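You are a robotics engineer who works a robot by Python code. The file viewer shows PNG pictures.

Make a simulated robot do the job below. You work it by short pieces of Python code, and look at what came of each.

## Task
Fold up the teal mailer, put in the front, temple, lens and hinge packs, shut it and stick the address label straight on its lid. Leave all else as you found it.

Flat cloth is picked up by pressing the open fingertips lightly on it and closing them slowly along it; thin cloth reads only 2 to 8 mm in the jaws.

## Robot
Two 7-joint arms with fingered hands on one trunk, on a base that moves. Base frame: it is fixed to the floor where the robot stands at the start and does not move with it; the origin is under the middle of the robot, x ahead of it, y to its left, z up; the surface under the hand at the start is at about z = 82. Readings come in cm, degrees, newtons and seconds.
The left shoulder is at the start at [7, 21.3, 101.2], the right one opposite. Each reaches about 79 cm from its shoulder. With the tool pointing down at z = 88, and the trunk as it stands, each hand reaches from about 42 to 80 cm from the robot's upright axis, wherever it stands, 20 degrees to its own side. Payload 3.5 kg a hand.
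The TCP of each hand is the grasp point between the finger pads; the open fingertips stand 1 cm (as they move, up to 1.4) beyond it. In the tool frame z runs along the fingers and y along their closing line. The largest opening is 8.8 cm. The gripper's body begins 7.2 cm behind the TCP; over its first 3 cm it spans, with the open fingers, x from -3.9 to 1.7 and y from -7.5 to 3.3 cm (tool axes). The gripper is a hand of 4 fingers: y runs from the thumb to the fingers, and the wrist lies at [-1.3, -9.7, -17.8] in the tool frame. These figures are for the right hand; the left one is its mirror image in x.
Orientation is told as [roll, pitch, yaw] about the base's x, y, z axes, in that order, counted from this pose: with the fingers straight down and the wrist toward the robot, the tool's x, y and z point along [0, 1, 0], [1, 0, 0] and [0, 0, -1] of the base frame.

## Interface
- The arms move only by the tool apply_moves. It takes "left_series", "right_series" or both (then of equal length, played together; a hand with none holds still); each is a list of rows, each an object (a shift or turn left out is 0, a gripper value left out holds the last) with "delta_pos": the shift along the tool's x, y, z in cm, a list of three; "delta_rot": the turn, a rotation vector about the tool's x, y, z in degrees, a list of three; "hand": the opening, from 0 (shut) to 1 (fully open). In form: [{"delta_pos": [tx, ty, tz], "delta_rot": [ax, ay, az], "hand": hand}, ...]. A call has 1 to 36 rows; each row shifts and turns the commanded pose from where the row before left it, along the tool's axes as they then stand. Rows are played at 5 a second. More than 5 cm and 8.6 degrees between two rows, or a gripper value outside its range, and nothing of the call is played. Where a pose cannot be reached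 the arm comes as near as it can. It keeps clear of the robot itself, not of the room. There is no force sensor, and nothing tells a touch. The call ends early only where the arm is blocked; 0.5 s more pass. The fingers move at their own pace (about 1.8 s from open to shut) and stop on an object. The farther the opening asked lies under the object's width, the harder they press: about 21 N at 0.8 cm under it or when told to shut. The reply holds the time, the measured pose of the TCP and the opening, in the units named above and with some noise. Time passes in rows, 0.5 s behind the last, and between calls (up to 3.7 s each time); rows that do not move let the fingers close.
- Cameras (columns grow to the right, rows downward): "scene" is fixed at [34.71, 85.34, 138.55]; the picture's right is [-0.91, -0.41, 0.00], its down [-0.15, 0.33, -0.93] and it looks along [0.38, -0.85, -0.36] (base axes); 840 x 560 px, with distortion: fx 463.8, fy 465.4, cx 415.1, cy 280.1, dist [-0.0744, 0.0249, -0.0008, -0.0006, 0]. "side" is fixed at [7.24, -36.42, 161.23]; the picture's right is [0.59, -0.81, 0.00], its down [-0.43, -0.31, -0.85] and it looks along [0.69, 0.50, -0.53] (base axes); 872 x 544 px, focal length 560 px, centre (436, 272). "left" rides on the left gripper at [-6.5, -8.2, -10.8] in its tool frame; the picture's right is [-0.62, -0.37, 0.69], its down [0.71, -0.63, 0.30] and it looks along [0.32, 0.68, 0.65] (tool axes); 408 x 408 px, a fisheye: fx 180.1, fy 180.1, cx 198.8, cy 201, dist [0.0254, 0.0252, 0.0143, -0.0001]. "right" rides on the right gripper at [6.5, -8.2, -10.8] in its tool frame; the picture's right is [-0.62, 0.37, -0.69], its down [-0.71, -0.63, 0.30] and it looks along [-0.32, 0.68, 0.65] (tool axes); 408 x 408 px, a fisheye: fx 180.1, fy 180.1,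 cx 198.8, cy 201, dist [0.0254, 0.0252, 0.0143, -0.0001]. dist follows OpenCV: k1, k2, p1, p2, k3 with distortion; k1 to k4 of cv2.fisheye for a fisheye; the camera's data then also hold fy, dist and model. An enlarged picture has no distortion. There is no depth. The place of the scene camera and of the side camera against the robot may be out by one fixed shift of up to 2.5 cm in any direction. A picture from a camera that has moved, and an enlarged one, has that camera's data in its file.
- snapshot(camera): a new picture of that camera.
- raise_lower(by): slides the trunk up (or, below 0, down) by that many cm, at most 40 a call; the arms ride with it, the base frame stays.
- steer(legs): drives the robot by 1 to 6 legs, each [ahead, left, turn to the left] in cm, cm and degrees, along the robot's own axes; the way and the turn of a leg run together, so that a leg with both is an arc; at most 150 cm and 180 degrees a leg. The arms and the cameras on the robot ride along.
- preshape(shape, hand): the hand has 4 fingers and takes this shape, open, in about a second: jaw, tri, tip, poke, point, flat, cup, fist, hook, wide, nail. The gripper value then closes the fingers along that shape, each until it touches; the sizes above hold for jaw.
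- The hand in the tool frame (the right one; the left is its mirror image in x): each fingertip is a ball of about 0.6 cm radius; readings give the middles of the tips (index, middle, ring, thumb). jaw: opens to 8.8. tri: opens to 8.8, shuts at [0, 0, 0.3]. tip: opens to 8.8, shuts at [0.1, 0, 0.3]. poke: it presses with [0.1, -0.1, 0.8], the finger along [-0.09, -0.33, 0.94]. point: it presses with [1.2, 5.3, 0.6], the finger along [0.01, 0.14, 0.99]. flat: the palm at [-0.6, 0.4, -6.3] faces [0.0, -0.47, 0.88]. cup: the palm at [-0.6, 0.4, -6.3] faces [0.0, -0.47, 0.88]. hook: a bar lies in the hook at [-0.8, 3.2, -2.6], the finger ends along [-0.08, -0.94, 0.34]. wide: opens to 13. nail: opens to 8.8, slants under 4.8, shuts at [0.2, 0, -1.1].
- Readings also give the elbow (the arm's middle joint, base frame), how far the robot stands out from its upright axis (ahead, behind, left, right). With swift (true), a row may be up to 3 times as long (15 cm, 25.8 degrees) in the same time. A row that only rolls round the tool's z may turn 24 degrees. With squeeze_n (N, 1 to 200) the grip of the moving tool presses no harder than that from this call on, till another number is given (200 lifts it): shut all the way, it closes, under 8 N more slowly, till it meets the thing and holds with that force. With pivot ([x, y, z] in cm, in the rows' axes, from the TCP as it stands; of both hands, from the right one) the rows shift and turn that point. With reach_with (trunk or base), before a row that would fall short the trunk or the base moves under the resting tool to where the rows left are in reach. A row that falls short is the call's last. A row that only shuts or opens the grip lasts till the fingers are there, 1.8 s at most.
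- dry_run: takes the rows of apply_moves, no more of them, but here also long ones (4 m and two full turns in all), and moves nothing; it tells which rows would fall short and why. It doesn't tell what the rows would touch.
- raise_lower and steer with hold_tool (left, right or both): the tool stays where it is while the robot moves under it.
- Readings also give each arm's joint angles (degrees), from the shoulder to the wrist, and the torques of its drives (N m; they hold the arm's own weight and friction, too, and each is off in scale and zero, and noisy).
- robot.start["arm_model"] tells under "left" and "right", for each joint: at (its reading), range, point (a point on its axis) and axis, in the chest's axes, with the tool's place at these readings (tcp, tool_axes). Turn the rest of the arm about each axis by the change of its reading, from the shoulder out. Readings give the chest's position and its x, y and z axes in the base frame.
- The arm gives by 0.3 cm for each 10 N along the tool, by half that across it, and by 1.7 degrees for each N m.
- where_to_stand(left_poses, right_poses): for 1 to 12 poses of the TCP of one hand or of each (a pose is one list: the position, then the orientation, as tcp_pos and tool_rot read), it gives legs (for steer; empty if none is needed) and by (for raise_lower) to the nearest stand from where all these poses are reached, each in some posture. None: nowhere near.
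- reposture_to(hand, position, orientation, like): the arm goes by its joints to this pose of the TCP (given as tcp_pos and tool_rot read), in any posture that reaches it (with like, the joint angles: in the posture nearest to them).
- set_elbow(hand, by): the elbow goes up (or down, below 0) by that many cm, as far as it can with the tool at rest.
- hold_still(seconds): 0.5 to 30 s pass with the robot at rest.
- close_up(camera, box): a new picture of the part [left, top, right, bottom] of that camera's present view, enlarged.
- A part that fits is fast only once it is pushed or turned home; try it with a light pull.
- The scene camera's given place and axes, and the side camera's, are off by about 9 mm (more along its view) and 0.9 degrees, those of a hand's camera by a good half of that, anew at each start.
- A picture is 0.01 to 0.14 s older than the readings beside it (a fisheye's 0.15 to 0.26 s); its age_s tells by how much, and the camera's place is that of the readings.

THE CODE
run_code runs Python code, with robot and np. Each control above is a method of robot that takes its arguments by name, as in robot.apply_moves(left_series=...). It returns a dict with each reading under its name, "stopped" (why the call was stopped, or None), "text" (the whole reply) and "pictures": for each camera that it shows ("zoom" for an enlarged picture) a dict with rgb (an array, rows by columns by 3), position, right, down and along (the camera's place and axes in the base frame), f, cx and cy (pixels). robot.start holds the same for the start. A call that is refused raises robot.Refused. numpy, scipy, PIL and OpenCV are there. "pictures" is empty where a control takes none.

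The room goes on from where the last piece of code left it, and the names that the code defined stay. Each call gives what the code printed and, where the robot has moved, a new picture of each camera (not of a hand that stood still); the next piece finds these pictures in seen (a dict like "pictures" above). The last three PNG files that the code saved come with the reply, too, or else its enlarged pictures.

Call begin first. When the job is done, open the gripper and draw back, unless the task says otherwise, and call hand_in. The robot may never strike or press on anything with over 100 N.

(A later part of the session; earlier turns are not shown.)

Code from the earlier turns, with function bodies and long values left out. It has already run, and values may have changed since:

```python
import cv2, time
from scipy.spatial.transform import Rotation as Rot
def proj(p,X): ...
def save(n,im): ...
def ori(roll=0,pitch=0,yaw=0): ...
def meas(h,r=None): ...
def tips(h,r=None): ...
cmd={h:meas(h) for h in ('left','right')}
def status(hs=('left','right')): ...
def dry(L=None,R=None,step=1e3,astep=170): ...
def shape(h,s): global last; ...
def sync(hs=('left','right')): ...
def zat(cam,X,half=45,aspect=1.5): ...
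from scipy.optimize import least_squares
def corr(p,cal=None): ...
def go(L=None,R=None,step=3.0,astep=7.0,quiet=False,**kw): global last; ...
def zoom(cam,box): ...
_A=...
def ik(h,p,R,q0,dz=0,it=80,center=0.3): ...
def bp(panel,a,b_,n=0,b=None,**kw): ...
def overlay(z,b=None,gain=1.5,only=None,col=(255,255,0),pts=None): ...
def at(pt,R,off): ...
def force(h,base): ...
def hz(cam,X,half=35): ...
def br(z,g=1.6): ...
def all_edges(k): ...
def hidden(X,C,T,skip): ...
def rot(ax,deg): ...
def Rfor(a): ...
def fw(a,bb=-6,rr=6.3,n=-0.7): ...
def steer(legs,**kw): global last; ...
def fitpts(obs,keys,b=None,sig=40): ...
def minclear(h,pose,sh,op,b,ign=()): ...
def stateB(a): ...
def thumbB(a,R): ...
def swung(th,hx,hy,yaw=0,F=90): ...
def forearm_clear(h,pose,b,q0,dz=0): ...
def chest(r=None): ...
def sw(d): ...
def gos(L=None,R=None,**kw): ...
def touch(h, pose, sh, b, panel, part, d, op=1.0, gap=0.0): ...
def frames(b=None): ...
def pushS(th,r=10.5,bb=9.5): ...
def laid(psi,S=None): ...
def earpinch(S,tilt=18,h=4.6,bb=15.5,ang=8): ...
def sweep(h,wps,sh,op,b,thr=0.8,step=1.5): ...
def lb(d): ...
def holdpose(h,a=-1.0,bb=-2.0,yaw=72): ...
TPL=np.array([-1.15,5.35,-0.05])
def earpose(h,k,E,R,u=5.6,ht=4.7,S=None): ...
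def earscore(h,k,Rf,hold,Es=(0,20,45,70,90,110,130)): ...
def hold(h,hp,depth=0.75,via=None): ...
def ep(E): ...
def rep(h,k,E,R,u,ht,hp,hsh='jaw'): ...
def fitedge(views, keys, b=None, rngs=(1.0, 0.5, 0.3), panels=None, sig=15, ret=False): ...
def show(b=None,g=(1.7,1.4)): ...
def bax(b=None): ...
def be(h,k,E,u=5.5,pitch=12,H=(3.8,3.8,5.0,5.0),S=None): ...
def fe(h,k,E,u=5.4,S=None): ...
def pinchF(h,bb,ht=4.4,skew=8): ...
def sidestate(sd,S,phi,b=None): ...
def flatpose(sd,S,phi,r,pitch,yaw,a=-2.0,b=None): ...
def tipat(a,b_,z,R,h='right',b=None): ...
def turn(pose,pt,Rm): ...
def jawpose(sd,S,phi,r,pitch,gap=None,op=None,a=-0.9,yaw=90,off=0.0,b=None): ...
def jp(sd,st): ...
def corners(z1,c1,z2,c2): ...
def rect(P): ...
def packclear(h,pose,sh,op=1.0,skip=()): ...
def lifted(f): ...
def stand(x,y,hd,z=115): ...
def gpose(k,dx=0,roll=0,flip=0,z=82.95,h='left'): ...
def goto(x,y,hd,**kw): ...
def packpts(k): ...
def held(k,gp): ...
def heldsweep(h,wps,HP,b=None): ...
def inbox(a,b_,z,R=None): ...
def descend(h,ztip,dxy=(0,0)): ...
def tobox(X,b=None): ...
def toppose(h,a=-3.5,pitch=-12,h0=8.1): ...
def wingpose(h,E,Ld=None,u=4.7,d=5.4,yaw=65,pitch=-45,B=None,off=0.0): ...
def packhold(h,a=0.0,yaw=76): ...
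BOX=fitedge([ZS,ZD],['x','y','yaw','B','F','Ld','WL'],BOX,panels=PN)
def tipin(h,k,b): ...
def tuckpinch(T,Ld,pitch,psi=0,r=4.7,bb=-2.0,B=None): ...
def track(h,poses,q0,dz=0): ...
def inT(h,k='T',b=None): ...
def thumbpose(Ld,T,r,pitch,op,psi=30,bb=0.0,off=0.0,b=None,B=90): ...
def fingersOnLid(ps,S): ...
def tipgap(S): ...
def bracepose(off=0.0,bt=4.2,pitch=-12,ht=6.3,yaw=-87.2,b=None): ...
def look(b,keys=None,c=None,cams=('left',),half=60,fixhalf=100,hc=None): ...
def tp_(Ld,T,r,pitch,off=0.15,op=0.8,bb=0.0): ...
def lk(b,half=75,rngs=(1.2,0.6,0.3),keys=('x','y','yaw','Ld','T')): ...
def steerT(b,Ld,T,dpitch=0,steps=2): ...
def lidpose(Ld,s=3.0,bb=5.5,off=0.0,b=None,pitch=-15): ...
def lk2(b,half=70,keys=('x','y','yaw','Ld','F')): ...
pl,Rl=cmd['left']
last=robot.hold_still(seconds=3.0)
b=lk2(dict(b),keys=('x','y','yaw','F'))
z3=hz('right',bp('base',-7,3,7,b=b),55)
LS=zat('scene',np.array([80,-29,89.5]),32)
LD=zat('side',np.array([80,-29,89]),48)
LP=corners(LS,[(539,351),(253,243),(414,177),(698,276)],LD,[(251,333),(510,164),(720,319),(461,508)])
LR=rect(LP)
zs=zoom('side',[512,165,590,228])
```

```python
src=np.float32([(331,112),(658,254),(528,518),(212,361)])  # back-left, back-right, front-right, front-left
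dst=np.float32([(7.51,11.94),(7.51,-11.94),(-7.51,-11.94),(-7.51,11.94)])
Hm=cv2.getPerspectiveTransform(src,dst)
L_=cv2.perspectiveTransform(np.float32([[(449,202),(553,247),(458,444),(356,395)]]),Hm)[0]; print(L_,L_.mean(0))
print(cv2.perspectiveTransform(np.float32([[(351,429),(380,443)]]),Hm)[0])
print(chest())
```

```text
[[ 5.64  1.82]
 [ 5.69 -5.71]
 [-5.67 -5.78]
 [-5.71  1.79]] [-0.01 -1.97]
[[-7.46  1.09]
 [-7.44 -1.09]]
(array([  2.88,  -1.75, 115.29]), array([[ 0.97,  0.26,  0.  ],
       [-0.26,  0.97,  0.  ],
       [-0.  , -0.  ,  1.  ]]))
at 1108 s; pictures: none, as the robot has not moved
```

```python
LABT=(0.0,-1.97)
lyaw=LR['yaw']; le=rot([0,0,1],lyaw)[:,0]; near=(LP[0]+LP[3])/2
def labpinch(pt,yaw,pitch=-66): return at(pt,ori(0,pitch,yaw),(0,0,0.3))
pick=labpinch(near+1.2*le,lyaw)
ea,eb=bax(); place=labpinch(bp('base',-4.4,LABT[1],7.37+1.5),BOX['yaw'],-66)
print(pick[0],place[0])
press=at(bp('base',3.5,-2,8.0),ori(0,-20,BOX['yaw']-80),TPL)
rg=_A['right'][3]; q0=np.array(last['right_joint angles']); print(q0)
for st in((2.9,-1.75,-15,115),(2.9,-1.75,-15,105),(0,-2,-5,105),(0,5,0,105),(-3,5,-5,105),(-3,10,-5,105),(0,8,0,100),(3,0,0,105),(-3,12,0,110),(-6,10,-10,110)):
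    CH=stand(*st); out=[]
    for nm,ps in(('pick',pick),('place',place)):
        q,e,m,P=ik('right',ps[0],ps[1],[55,35,70,90,-60,-20,-110]); out.append('%s e%.1f m%d %s elb%s'%(nm,e,m,np.round(q).astype(int),np.round(P[3]).astype(int)))
    q,e,m,P=ik('left',press[0],press[1],[110,45,30,90,-5,-35,-100])
    print(st,*out,'L',round(e,1),round(m))
CH=None
```

```text
[ 74.29 -30.21  89.82] [52.16 -5.35 91.28]
[  72.5   42.1   62.9  131.3  -44.1   34.8 -102.4]
(2.9, -1.75, -15, 115) pick e0.0 m18 [  56    3   98   20  -43   -8 -105] elb[ 28 -29  99] place e0.0 m3 [  31    7   89   95  -74   16 -169] elb[ 18 -29  90] L 0.0 54
(2.9, -1.75, -15, 105) pick e0.0 m41 [ 77  20  65  55 -42  26 -90] elb[ 29 -39  98] place e3.4 m0 [  47    5   83  109  -84   34 -172] elb[ 25 -29  85] L 0.0 48
(0, -2, -5, 105) pick e0.0 m40 [ 78  32  65  59 -44  28 -90] elb[ 29 -39  98] place e4.4 m0 [  44   13   91  112  -84   32 -172] elb[ 25 -29  84] L 0.0 53
(0, 5, 0, 105) pick e0.0 m39 [ 76  45  67  60 -45  20 -87] elb[ 28 -35  99] place e3.5 m0 [  37   32  100  125  -82   29 -172] elb[ 23 -29  84] L 0.0 36
(-3, 5, -5, 105) pick e0.0 m31 [ 73  27  70  33 -39  11 -78] elb[ 27 -30  96] place e0.0 m2 [  44   27   97  114  -74   33 -170] elb[ 20 -29  86] L 0.0 40
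(-3, 10, -5, 105) pick e0.0 m16 [ 67  23 103  18 -30 -15 -97] elb[ 27 -23  95] place e0.0 m11 [  47   38   95  117  -71   34 -161] elb[ 19 -29  88] L 0.0 33
(0, 8, 0, 100) pick e0.0 m45 [ 83  51  66  63 -39  18 -85] elb[ 27 -34  97] place e4.2 m0 [  41   38  104  133  -80   38 -172] elb[ 24 -29  81] L 0.0 33
(3, 0, 0, 105) pick e0.0 m34 [ 77  48  66  75 -50  29 -98] elb[ 31 -41  99] place e8.6 m0 [  31   20  100  126  -84   24 -172] elb[ 25 -29  81] L 0.0 47
(-3, 12, 0, 110) pick e0.0 m0 [  60   24  147   12   -9  -35 -135] elb[ 29 -20  99] place e0.0 m12 [  36   45   99  115  -71   24 -156] elb[ 17 -28  92] L 0.0 17
(-6, 10, -10, 110) pick e5.8 m0 [  68    8  147    4   -1  -33 -151] elb[ 23 -21  98] place e0.0 m15 [  55   29   82   98  -68   31 -143] elb[ 17 -28  94] L 0.0 35
at 1108 s; pictures: none, as the robot has not moved
```

```python
gos(L=[(np.array([60,22,108.]),ori(0,-35,-65))],R=[(np.array([54,-26,105.]),ori(0,-52,0)@rot([0,1,0],15))],step=3)
last=robot.raise_lower(by=-8); last=robot.hold_still(seconds=0.7); sync(); status()
shape('right','tri')
pre=(pick[0]-6*le+[0,0,0.5],pick[1],0.3)
print(dry(R=[(pre[0]+[-3,0,3],pre[1]),pre,pick])[:80])
gos(R=[(pre[0]+[-3,0,3],pre[1],0.3),pre],step=2); print(last['right_fingertips'])
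LS=zat('scene',np.array([74,-30,89.5]),45); LD=zat('side',np.array([74,-30,89]),60); z3=hz('right',near,60)
def drawL(z,P,g=1.3,pts=None):
    im=br(z,g).copy(); uv=proj(corr(z),np.array(P))
    for u in uv: cv2.circle(im,(int(round(u[0])),int(round(u[1]))),3,(255,0,0),1)
    if pts is not None:
        for u in proj(corr(z),np.array(pts)): cv2.circle(im,(int(round(u[0])),int(round(u[1]))),3,(255,255,0),1)
    return im
for n,z in(('a',LS),('b',LD),('c',z3)): save(n+'.png',drawL(z,LP,pts=tips('right')))
```

```text
left pos [ 60.15  21.94 108.  ] rpy [ -0.3 -35.1 -64.8] err [ 0.15 -0.06  0.  ] [-0.19  0.18  0.03] w 8.61 q [156  52 -29  87 -62 -38 -57]
right pos [ 53.9  -26.01 105.34] rpy [ 14.9 -51.8   0.3] err [-0.1  -0.01  0.34] [-0.06  0.2   0.22] w 6.97 q [ 93  59  66 125 -27  36 -94]
left pos [ 60.17  21.98 100.11] rpy [ -0.2 -35.2 -64.8] err [0.01 0.07 0.05] [-0.23  0.04  0.08] w 8.61 q [156  52 -28  87 -62 -38 -57]
right pos [ 53.88 -25.98  97.21] rpy [ 15.  -51.8   0.2] err [ 0.02 -0.02 -0.01] [0.03 0.15 0.31] w 6.97 q [ 92  59  66 125 -27  36 -95]
right tri [[0.86, 4.92, 0.19], [-0.7, 5.03, 0.26], [-2.09, -0.63, -4.35], [-0.11, -5.03, 0.03]] None
every row is in reach
right fingertips at the last pose, as now bent (base frame
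right pos [ 68.49 -30.28  90.09] rpy [ -0.2 -65.7  -0.1] err [ 0.2  -0.13 -0.23] [-0.08  0.3   0.28] w 3.16 q [  75   30   66   76  -51   29 -104]
[[0.72, 2.01, 0.38], [-0.75, 2.13, 0.39], [-2.12, -0.55, -4.73], [0.05, -2.25, 0.22]]
at 1116 s; pictures: scene, right, left, side, a.png, b.png, c.png
```

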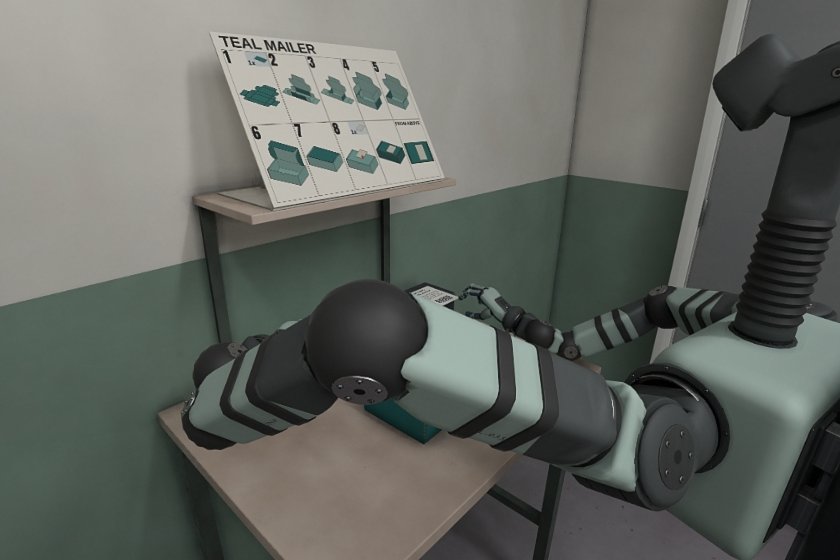

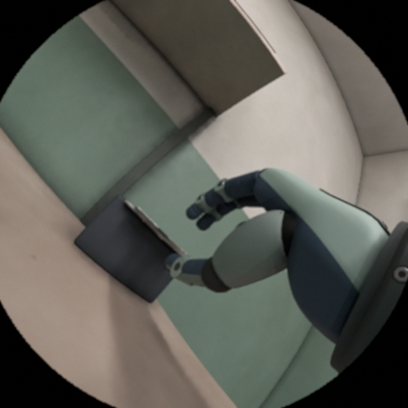

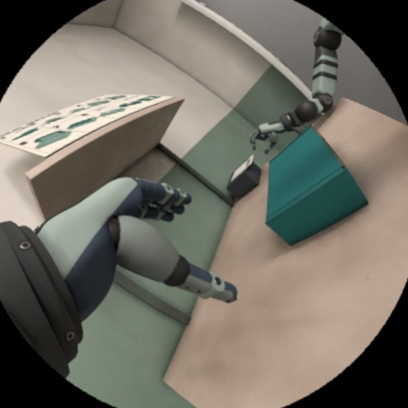

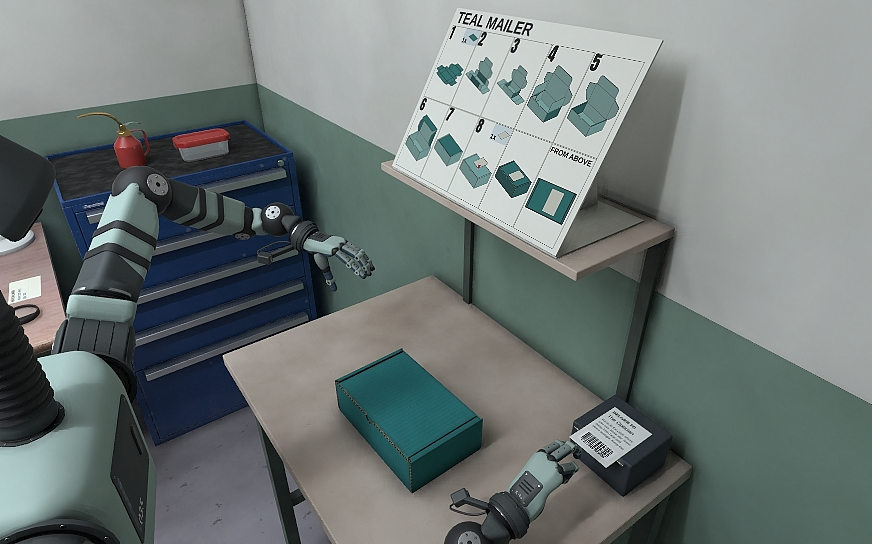

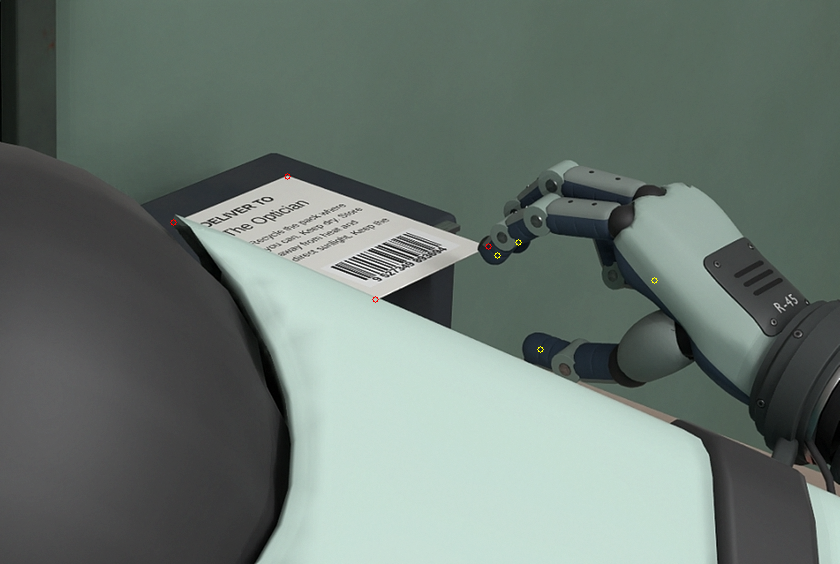

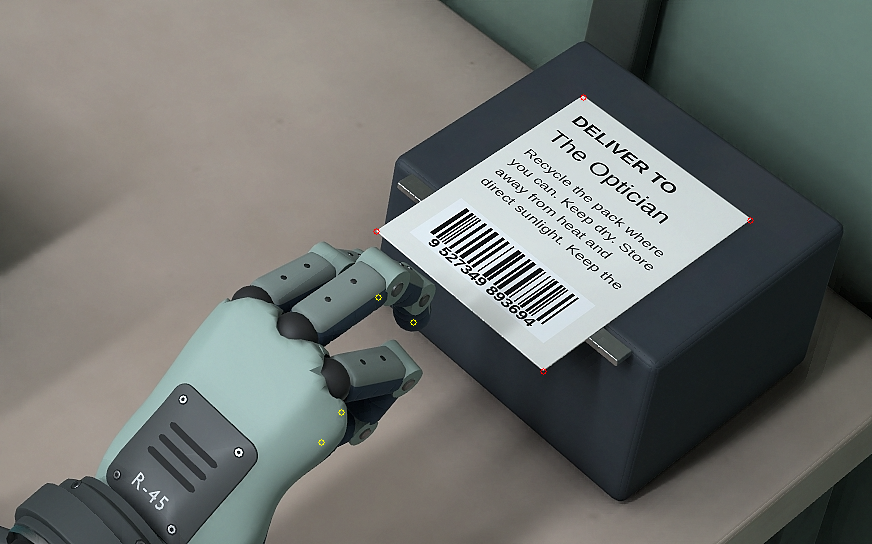

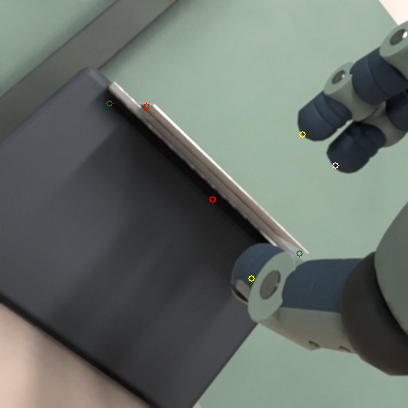

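```python
pick=labpinch(near+1.2*le+[0,0,-0.05],lyaw)
gos(R=[pick],step=0.8); print(tips('right'))
LS=zat('scene',np.array([75,-30,89.5]),32); LD=zat('side',np.array([76,-30,89]),50); z3=hz('right',near+le,60)
for n,z in(('a',LS),('b',LD),('c',z3)): save(n+'.png',drawL(z,LP,pts=tips('right')))
```

```text
right pos [ 74.22 -30.19  89.73] rpy [ -0.3 -65.7   0.1] err [-0.07  0.02 -0.04] [-0.12  0.3   0.39] w 2.75 q [ 74  19  69  53 -44  23 -93]
[[ 75.3  -29.38  91.37]
 [ 75.26 -30.93  91.37]
 [ 69.81 -32.28  91.08]
 [ 73.64 -30.2   87.83]]
at 1118 s; pictures: scene, right, side, a.png, b.png, c.png
```

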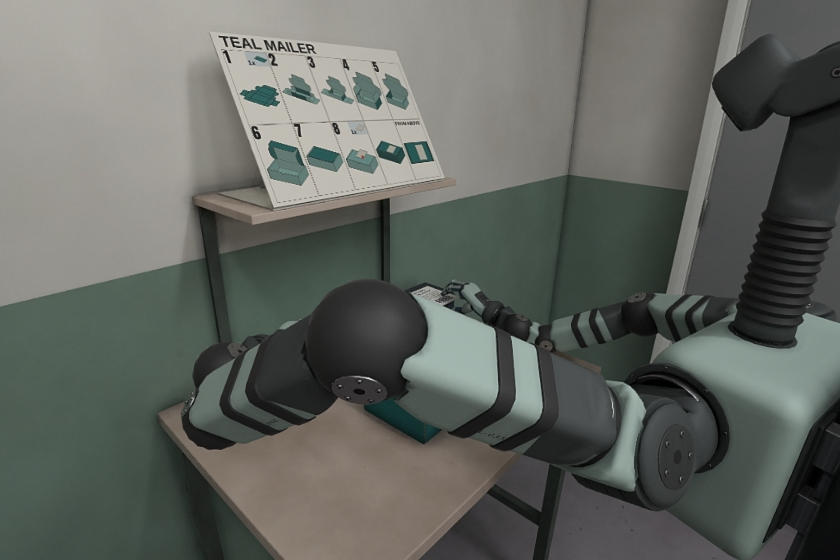

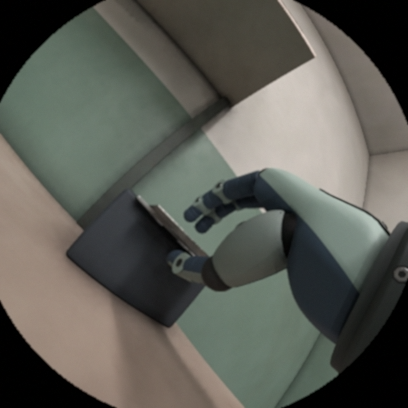

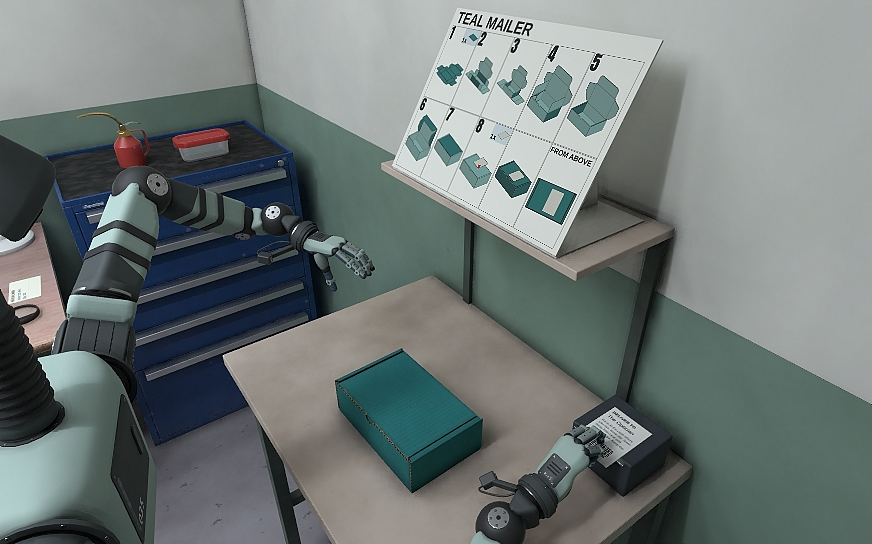

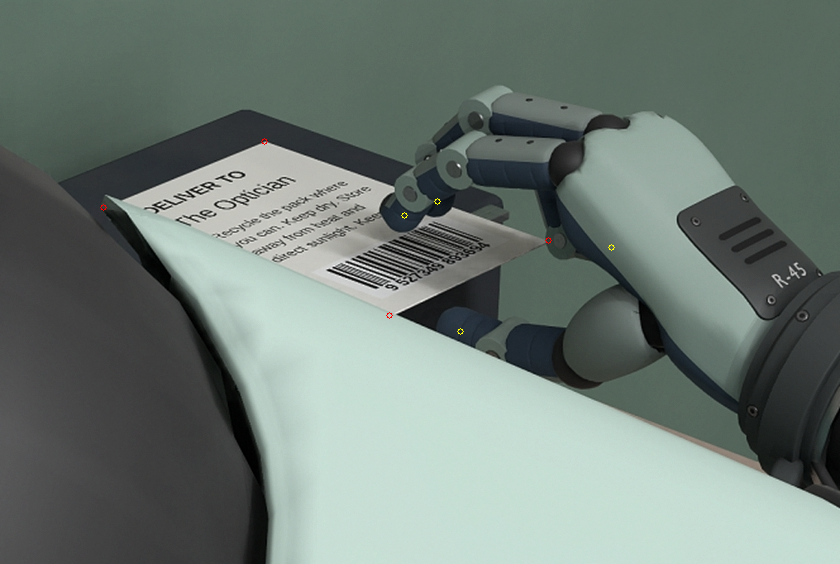

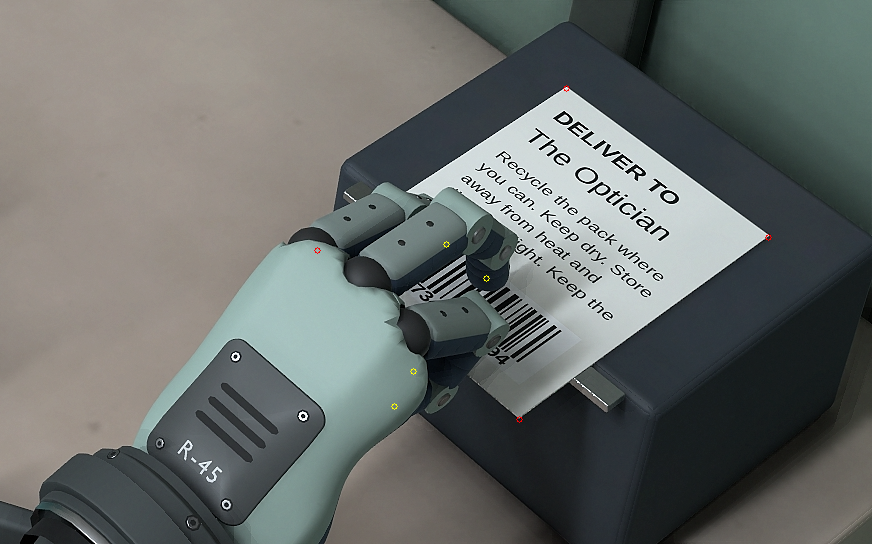

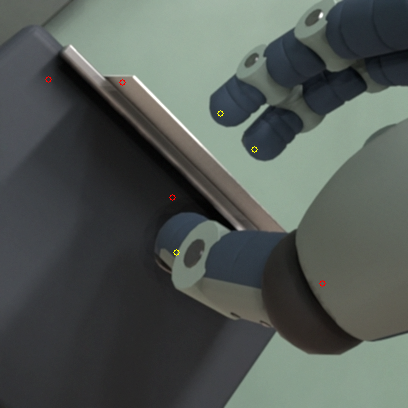

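```python
baseR=np.array(last['right_joint torques'])
go(R=[(None,None,0.0)],squeeze_n=7); last=robot.hold_still(seconds=1.0); print(last['right_fingertips'],last['right_grip_width'],tips('right'),force('right',baseR))
def viewL(c,P=LP,hs=32,hd=50):
    global LS,LD,z3
    LS=zat('scene',c,hs); LD=zat('side',c,hd); z3=hz('right',meas('right')[0]+meas('right')[1][:,2]*2,75)
    for n,z in(('a',LS),('b',LD),('c',z3)): save(n+'.png',drawL(z,P))
viewL(np.array([76,-30,89.5]))
```

```text
right pos [ 74.25 -30.17  89.84] rpy [ -0.2 -65.9  -0.1] err [-0.04  0.04  0.07] [-0.08  0.1   0.28] w 0.02 q [ 74  19  69  53 -44  23 -93]
[[0.82, 0.39, 0.36], [-0.7, 0.46, 0.22], [-2.15, -0.54, -5.37], [0.08, -0.74, 0.26]] 0.02 [[ 74.73 -29.39  90.01]
 [ 74.62 -30.91  90.13]
 [ 69.11 -32.33  91.5 ]
 [ 74.17 -30.13  89.02]] [-2.42 -0.61  2.43]
at 1121 s; pictures: scene, right, side, a.png, b.png, c.png
```

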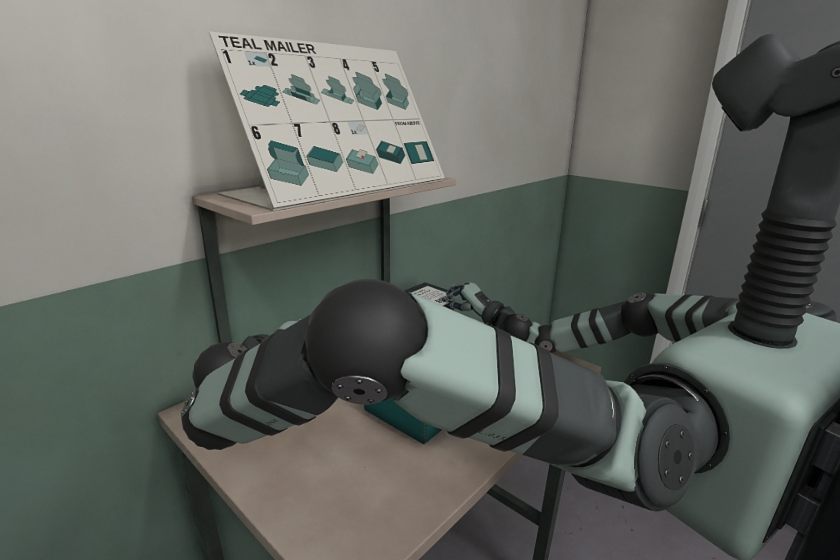

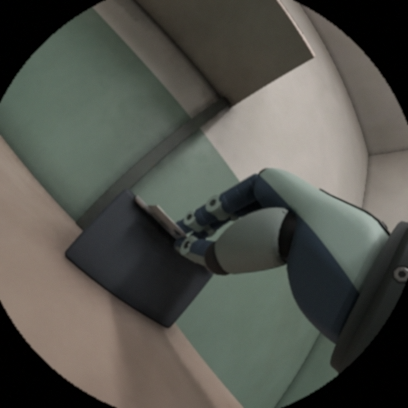

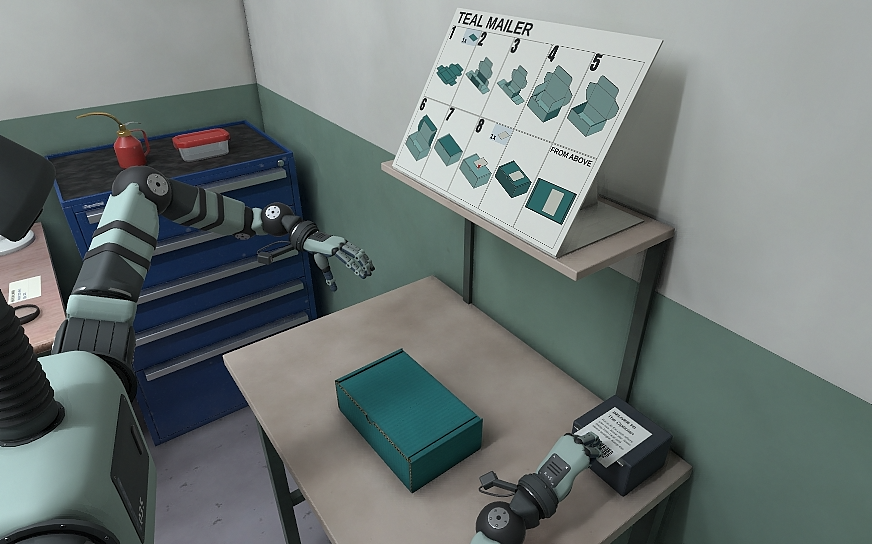

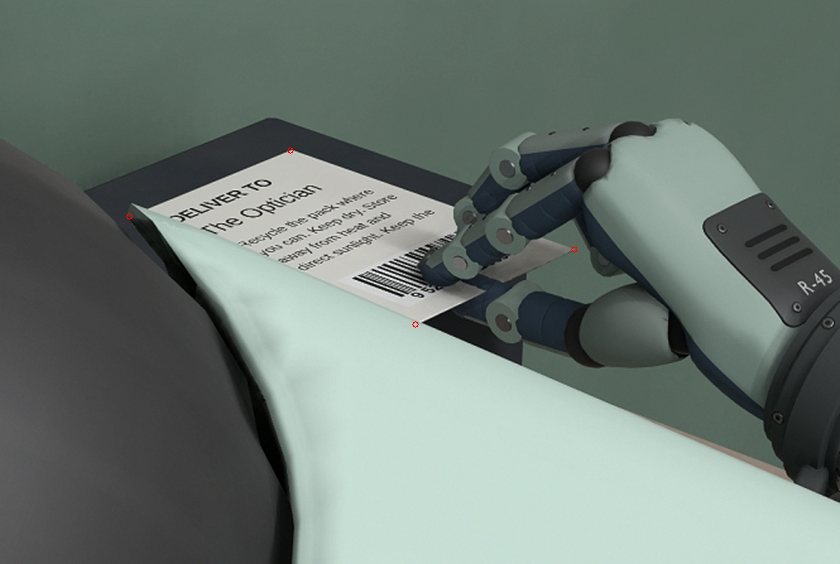

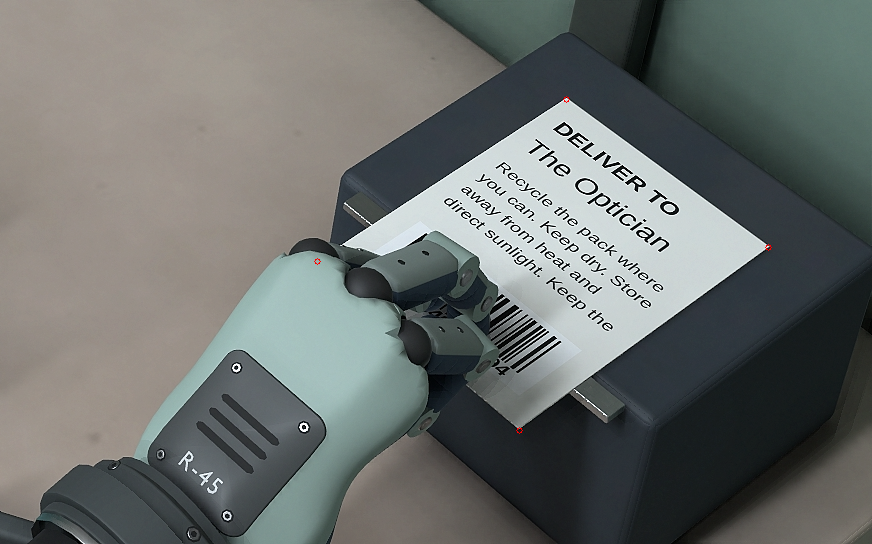

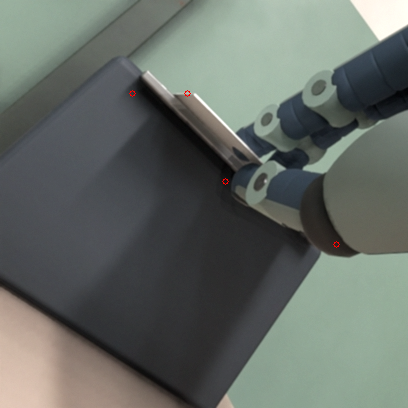

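```python
p0,R0=cmd['right']
go(R=[(p0+[-0.4,0,0.5],R0)],step=0.2,squeeze_n=12); print(force('right',baseR),last['right_fingertips'])
go(R=[(p0+[-0.8,0,1.2],R0)],step=0.2); print(force('right',baseR),last['right_fingertips'])
viewL(np.array([77,-30,90]))
```

```text
right pos [ 73.88 -30.26  90.16] rpy [ -0.2 -65.9  -0.1] err [-0.01 -0.05 -0.11] [ -0.23 -65.9   -0.2 ] w 0.02 q [ 74  20  69  55 -44  24 -93]
[1.06 0.06 0.85] [[0.72, 0.35, 0.31], [-0.8, 0.28, 0.34], [-2.09, -0.44, -5.51], [0.02, -0.58, 0.13]]
right pos [ 73.54 -30.26  91.01] rpy [ -0.4 -65.9   0. ] err [ 0.05 -0.05  0.04] [ -0.35 -65.9   -0.23] w 0.02 q [ 76  22  68  58 -44  25 -94]
[-0.71 -0.1   0.75] [[0.58, 0.27, 0.29], [-0.69, 0.29, 0.28], [-2.1, -0.29, -5.5], [0.02, -0.58, 0.13]]
at 1123 s; pictures: scene, right, side, a.png, b.png, c.png
```

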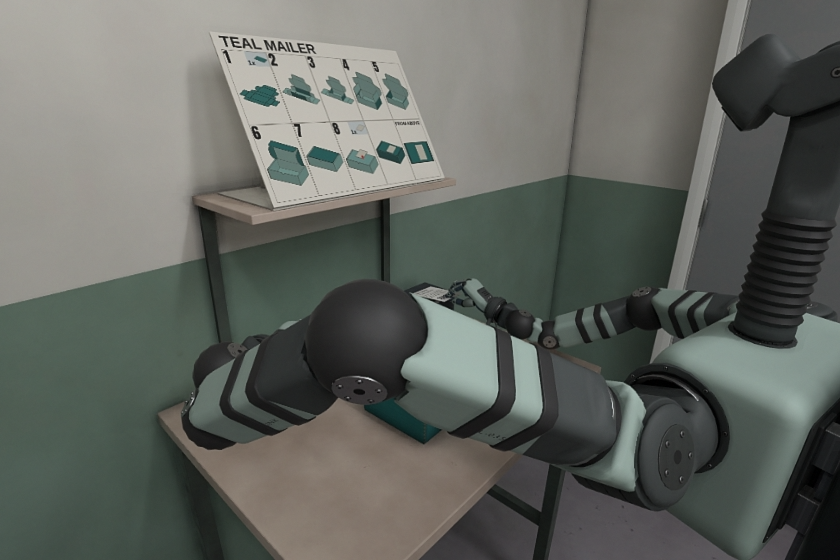

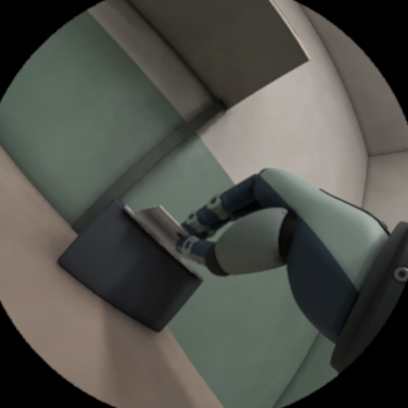

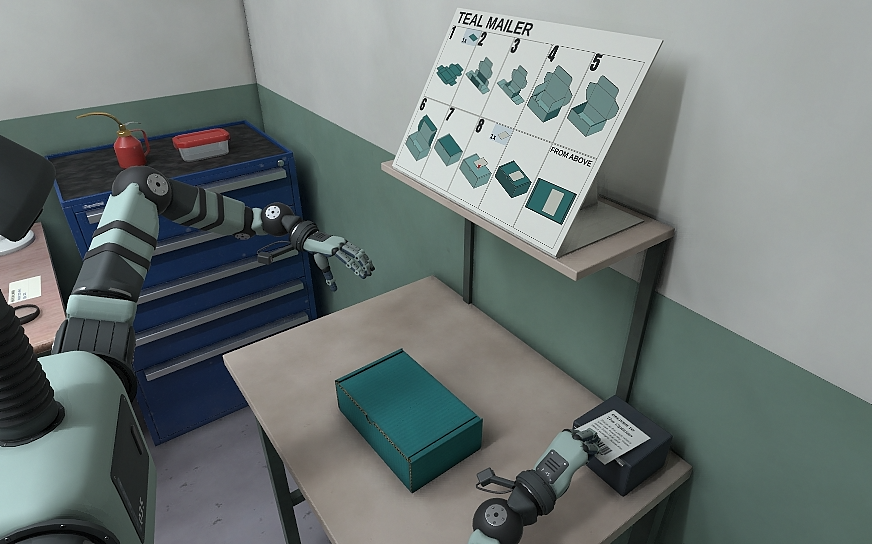

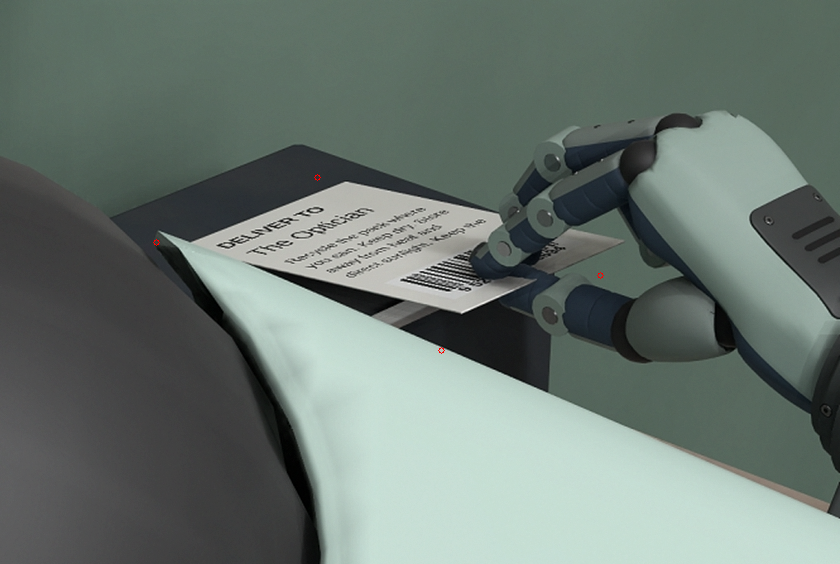

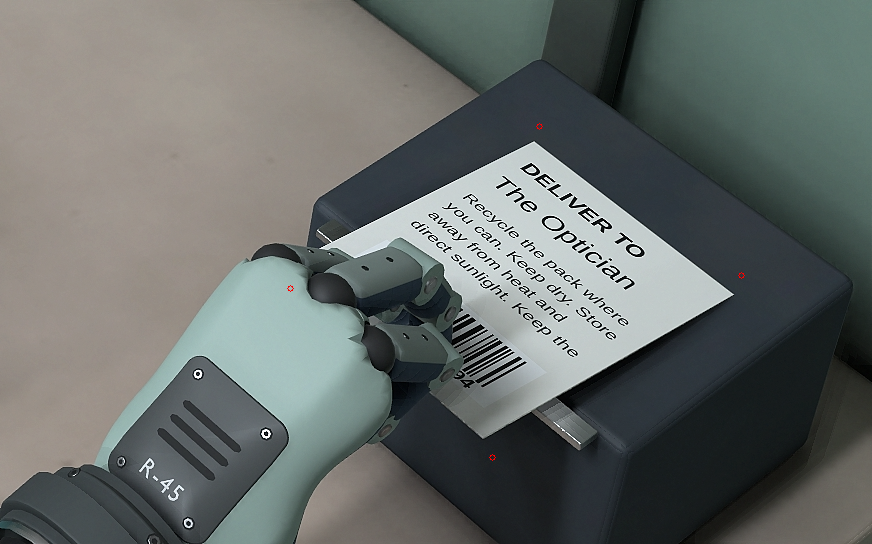

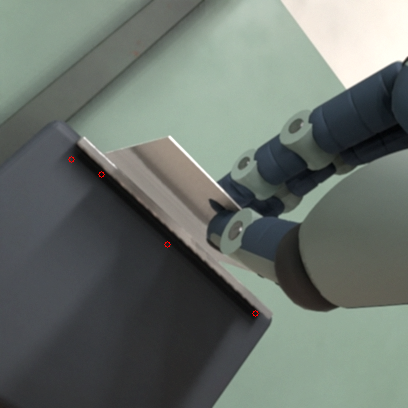

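```python
R0=np.array([[0,1,0],[1,0,0],[0,0,-1.]])
status()
import types
used=set()
for n,f in list(globals().items()):
    if isinstance(f,types.FunctionType) and f.__module__ in('__main__',None) or (isinstance(f,types.FunctionType) and f.__globals__ is globals()):
        def names(c):
            s=set(c.co_names)
            for k in c.co_consts:
                if isinstance(k,types.CodeType): s|=names(k)
            return s
        used|={x for x in names(f.__code__) if x in globals() and not callable(globals()[x]) and not isinstance(globals()[x],types.ModuleType)}
print(sorted(used))
```

```text
left pos [ 60.11  21.89 100.  ] rpy [ -0.2 -35.2 -64.8] err [-0.06 -0.03 -0.06] [-0.23  0.04  0.08] w 8.61 q [157  52 -29  88 -62 -38 -57]
right pos [ 73.54 -30.26  91.01] rpy [ -0.4 -65.9   0. ] err [ 0.05 -0.05  0.04] [-0.16  0.1   0.2 ] w 0.02 q [ 76  22  68  58 -44  25 -94]
['A1', 'A2', 'AM', 'BOX', 'CAL', 'CH', 'E0', 'Ek', 'FIX', 'FLAT', 'HB', 'HS', 'HX', 'HY', 'Hk', 'LD', 'LOW', 'LS', 'OBS', 'OW', 'P0', 'PK', 'PN', 'POLY', 'PSI', 'R0', 'R1_', 'RW', 'Rb', 'Rf', 'ST', 'SWG', 'T', 'TF', 'TFL', 'TIPOBS', 'TK', 'TL', 'TPL', 'TPR', 'TR', 'UP', 'VIEWS', 'WB', 'WL', 'WW', 'YW', 'Yk', 'ZD', 'ZS', 'ZT', '_A', 'cmd', 'eb', 'hax', 'hg', 'last', 'p1', 'piv', 'pre', 'r_', 'robot', 'x', 'z3']
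at 1123 s; pictures: none, as the robot has not moved
```

```python
pc,Rc_=cmd['right']
gos(R=[(pc+[-0.3,0,3.5],Rc_),(pc+[-2,0,7],Rc_)],step=0.5); print(last['right_fingertips'])
gos(L=[(np.array([66,20,98.]),ori(0,-40,-70))],step=3,quiet=True)
viewL(meas('right')[0]+[5,0,-2],hs=36,hd=55)
```

```text
right pos [ 71.75 -30.22  97.84] rpy [ -0.2 -65.7  -0.1] err [ 0.26 -0.01 -0.13] [-0.08  0.3   0.28] w 0.02 q [ 84  30  71  76 -38  31 -98]
[[0.58, 0.27, 0.29], [-0.7, 0.31, 0.27], [-2.1, -0.29, -5.5], [-0.02, -0.48, 0.14]]
at 1129 s; pictures: scene, right, left, side, a.png, b.png, c.png
```

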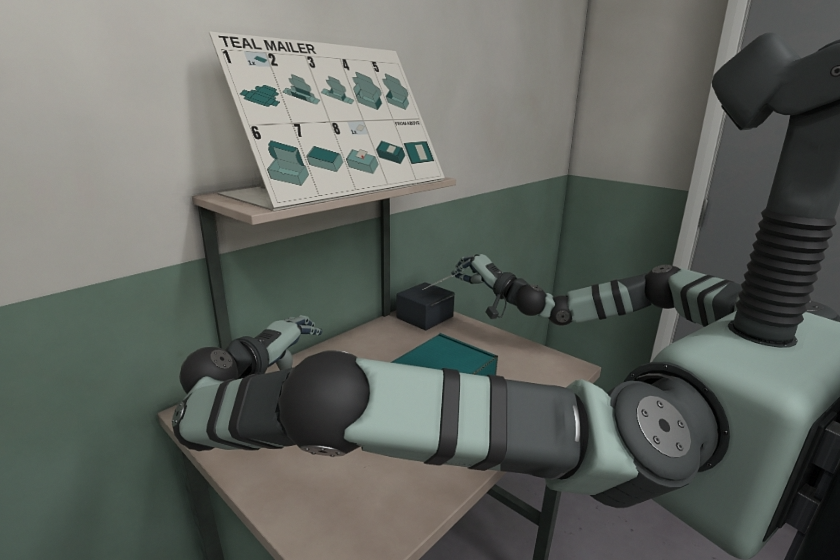

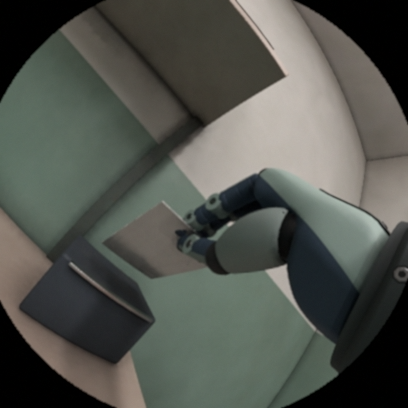

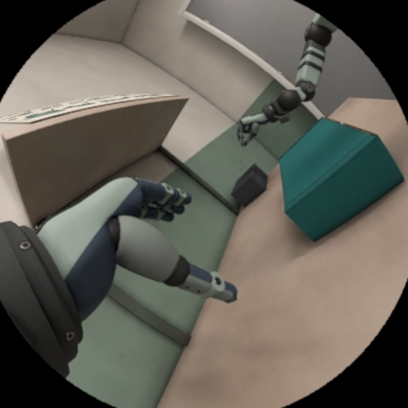

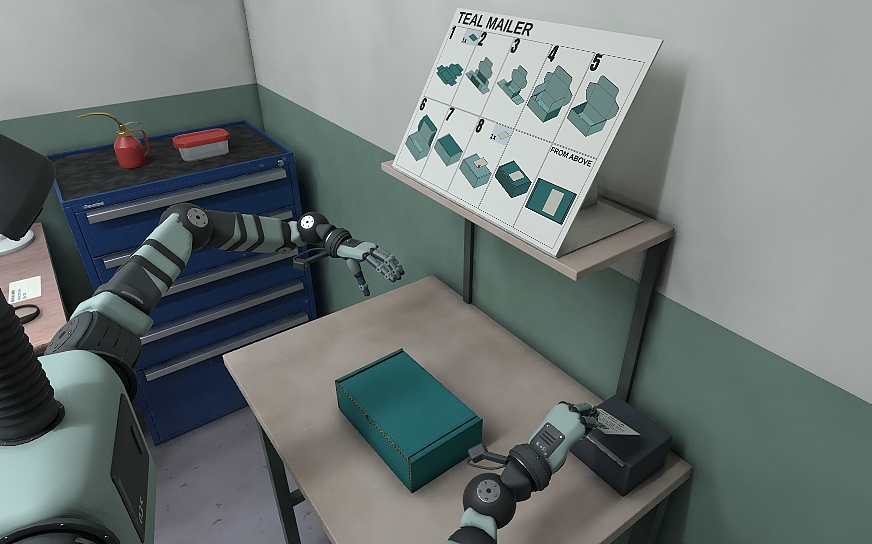

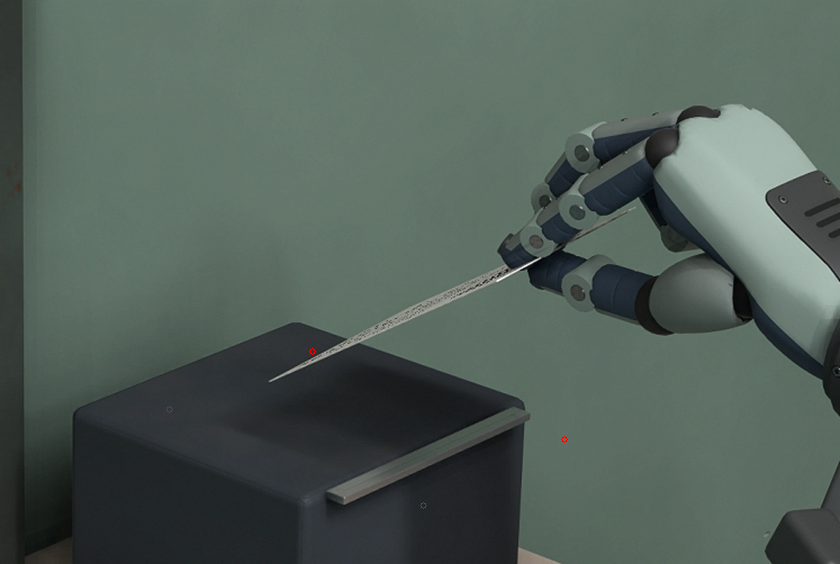

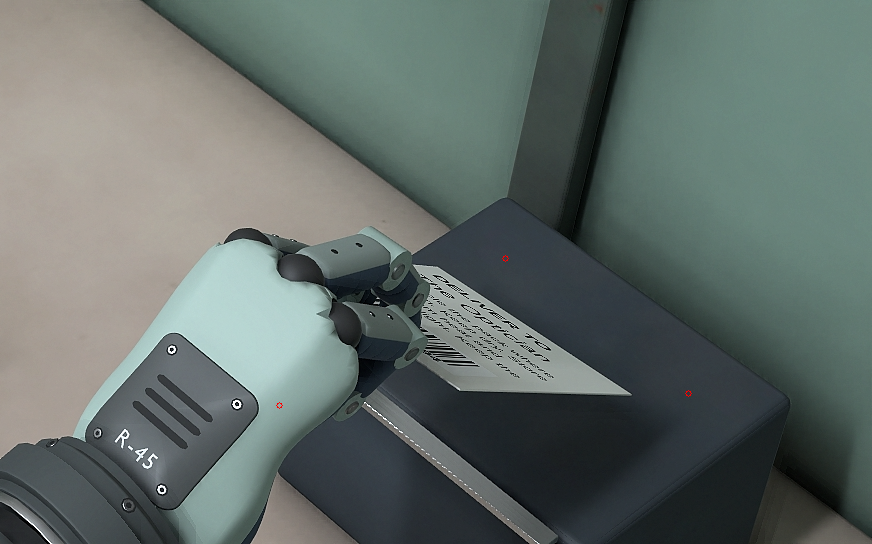

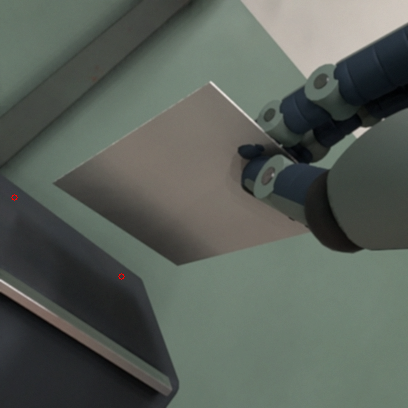

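```python
LL,LW=11.39,7.59
LC={'nl':(-LL/2,LW/2,0),'fl':(LL/2,LW/2,0),'fr':(LL/2,-LW/2,0),'nr':(-LL/2,-LW/2,0)}
def labcorners(x): return x[:3]+np.array(list(LC.values()))@Rot.from_euler('xyz',x[3:],degrees=True).as_matrix().T
def fitlab(obs,x0,wh=0.3):
    def f(x):
        C=dict(zip(LC,labcorners(x))); r=[]
        for z,d in obs:
            q=corr(z); w=wh if z['name'] in('left','right') else 1
            for k,u in d.items():
                sc=q['f']/np.linalg.norm(C[k]-q['position']); r+=list(w*(proj(q,C[k])-np.array(u))/sc)
        return np.array(r)
    s=least_squares(f,x0); print('label',np.round(s.x,2),'res',np.round(f(s.x),2)); return s.x
xl=fitlab([(LS,{'nl':(496,281),'fl':(269,382),'nr':(635,208)}),(LD,{'fl':(438,266),'fr':(631,395),'nr':(459,391)}),(z3,{'nl':(211,81),'fl':(54,183),'fr':(178,265)})],np.array([76,-30,95,0,25,0.]))
def intool(x):
    p,R=meas('right'); return R.T@(x[:3]-p),R.T@Rot.from_euler('xyz',x[3:],degrees=True).as_matrix()
LT=intool(xl); print(LT[0],np.round(LT[1],2)); print([np.round((LT[1].T@(np.array(t)-LT[0])),2) for t in last['right_fingertips']])
pl_=[labpinch(bp('base',-4.9,-1.97,7.37+h),BOX['yaw'],-66) for h in(6,1.3)]; pl_.append((pl_[1][0]-[3,0,0],pl_[1][1]))
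res=[]
for x_ in(-2,-6,-10):
  for y_ in(0,6,12,18):
    for hd in(0,-12,-24):
      for z_ in(107,115):
        CH=stand(x_,y_,hd,z_); qs,m,e=track('right',pl_,[55,35,70,90,-60,20,-110]); q,el,ml,P=ik('left',press[0],press[1],[110,45,30,90,-5,-35,-100],it=40)
        if e<0.2 and el<0.2: res.append((min(m,round(ml)),m,round(ml),x_,y_,hd,z_,np.round(qs[1]).astype(int).tolist()))
CH=None
for r in sorted(res,reverse=True)[:12]: print(r)
```

```text
label [ 75.73 -30.38  95.35  -4.36  32.97  -1.5 ] res [ 0.   -0.01 -0.03 -0.07  0.02 -0.04 -0.01  0.06  0.    0.   -0.01  0.02 -0.09  0.   -0.07 -0.02 -0.07 -0.02]
[-0.15 -0.61  4.63] [[-0.02  1.    0.06]
 [-0.15 -0.06  0.99]
 [ 0.99  0.01  0.15]]
[array([-4.35,  0.93,  0.34]), array([-4.44, -0.74,  0.37]), array([-10.02,  -2.06,  -1.36]), array([-4.42,  0.09, -0.61])]
(25, 25, 37, -10, 18, -24, 107, [78, 17, 61, 78, -53, 34, -105])
(22, 22, 49, -6, 18, -24, 107, [75, 23, 63, 90, -59, 34, -117])
(22, 22, 23, -10, 18, -24, 115, [65, 12, 64, 62, -57, 24, -106])
(21, 21, 53, -2, 18, -24, 107, [69, 29, 69, 101, -62, 32, -129])
(21, 21, 49, -10, 12, -24, 107, [78, 9, 59, 78, -56, 41, -109])
(20, 20, 51, -2, 18, -24, 115, [56, 25, 73, 88, -63, 20, -128])
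(20, 20, 47, -6, 18, -24, 115, [61, 19, 67, 76, -61, 23, -117])
(19, 19, 40, -10, 12, -24, 115, [64, 5, 62, 61, -59, 30, -110])
(19, 19, 25, -6, 18, -12, 107, [66, 41, 73, 102, -64, 32, -130])
(18, 18, 56, -6, 12, -24, 115, [60, 11, 67, 75, -64, 28, -123])
(18, 18, 33, -2, 18, -12, 107, [57, 45, 81, 112, -65, 29, -140])
(17, 17, 60, -2, 12, -24, 115, [53, 17, 74, 87, -66, 23, -136])
at 1129 s; pictures: none, as the robot has not moved
```

```python
gos(R=[(np.array([66,-30,101.]),ori(0,-70,0))],L=[(np.array([62,17,101.]),ori(0,-35,-65))],step=1.0,astep=3)
goto(-4,16,-22); print(chest()); print(last['right_fingertips'])
```

```text
left pos [ 62.09  17.05 101.04] rpy [ -0.4 -35.1 -64.7] err [0.09 0.05 0.04] [-0.23  0.25  0.07] w 8.61 q [153  48 -21  90 -56 -32 -58]
right pos [ 66.17 -30.07 100.95] rpy [ -0.2 -69.9   0.2] err [ 0.17 -0.07 -0.05] [-0.07  0.1   0.01] w 0.02 q [  84   39   71   93  -48   34 -110]
None [11.57, 49.41, -39.7] [ -3.98  16.38 107.25]
left pos [ 56.86  28.34 100.96] rpy [ -0.3 -34.9 -71.4] err [-0.04  0.03 -0.08] [0.13 0.06 0.03] w 8.61 q [153  48 -21  90 -56 -32 -58]
right pos [ 55.38 -18.9  100.94] rpy [ -0.3 -69.9  -6.5] err [-0.03 -0.01 -0.08] [-0.03  0.11 -0.08] w 0.02 q [  84   39   71   93  -48   34 -110]

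(array([ -4.15,  16.43, 107.16]), array([[ 0.93,  0.37,  0.  ],
       [-0.37,  0.93, -0.  ],
       [-0.  , -0.  ,  1.  ]]))
[[0.74, 0.31, 0.27], [-0.7, 0.31, 0.28], [-2.1, -0.29, -5.5], [0.01, -0.59, 0.13]]
at 1134 s; pictures: scene, right, left, side
```

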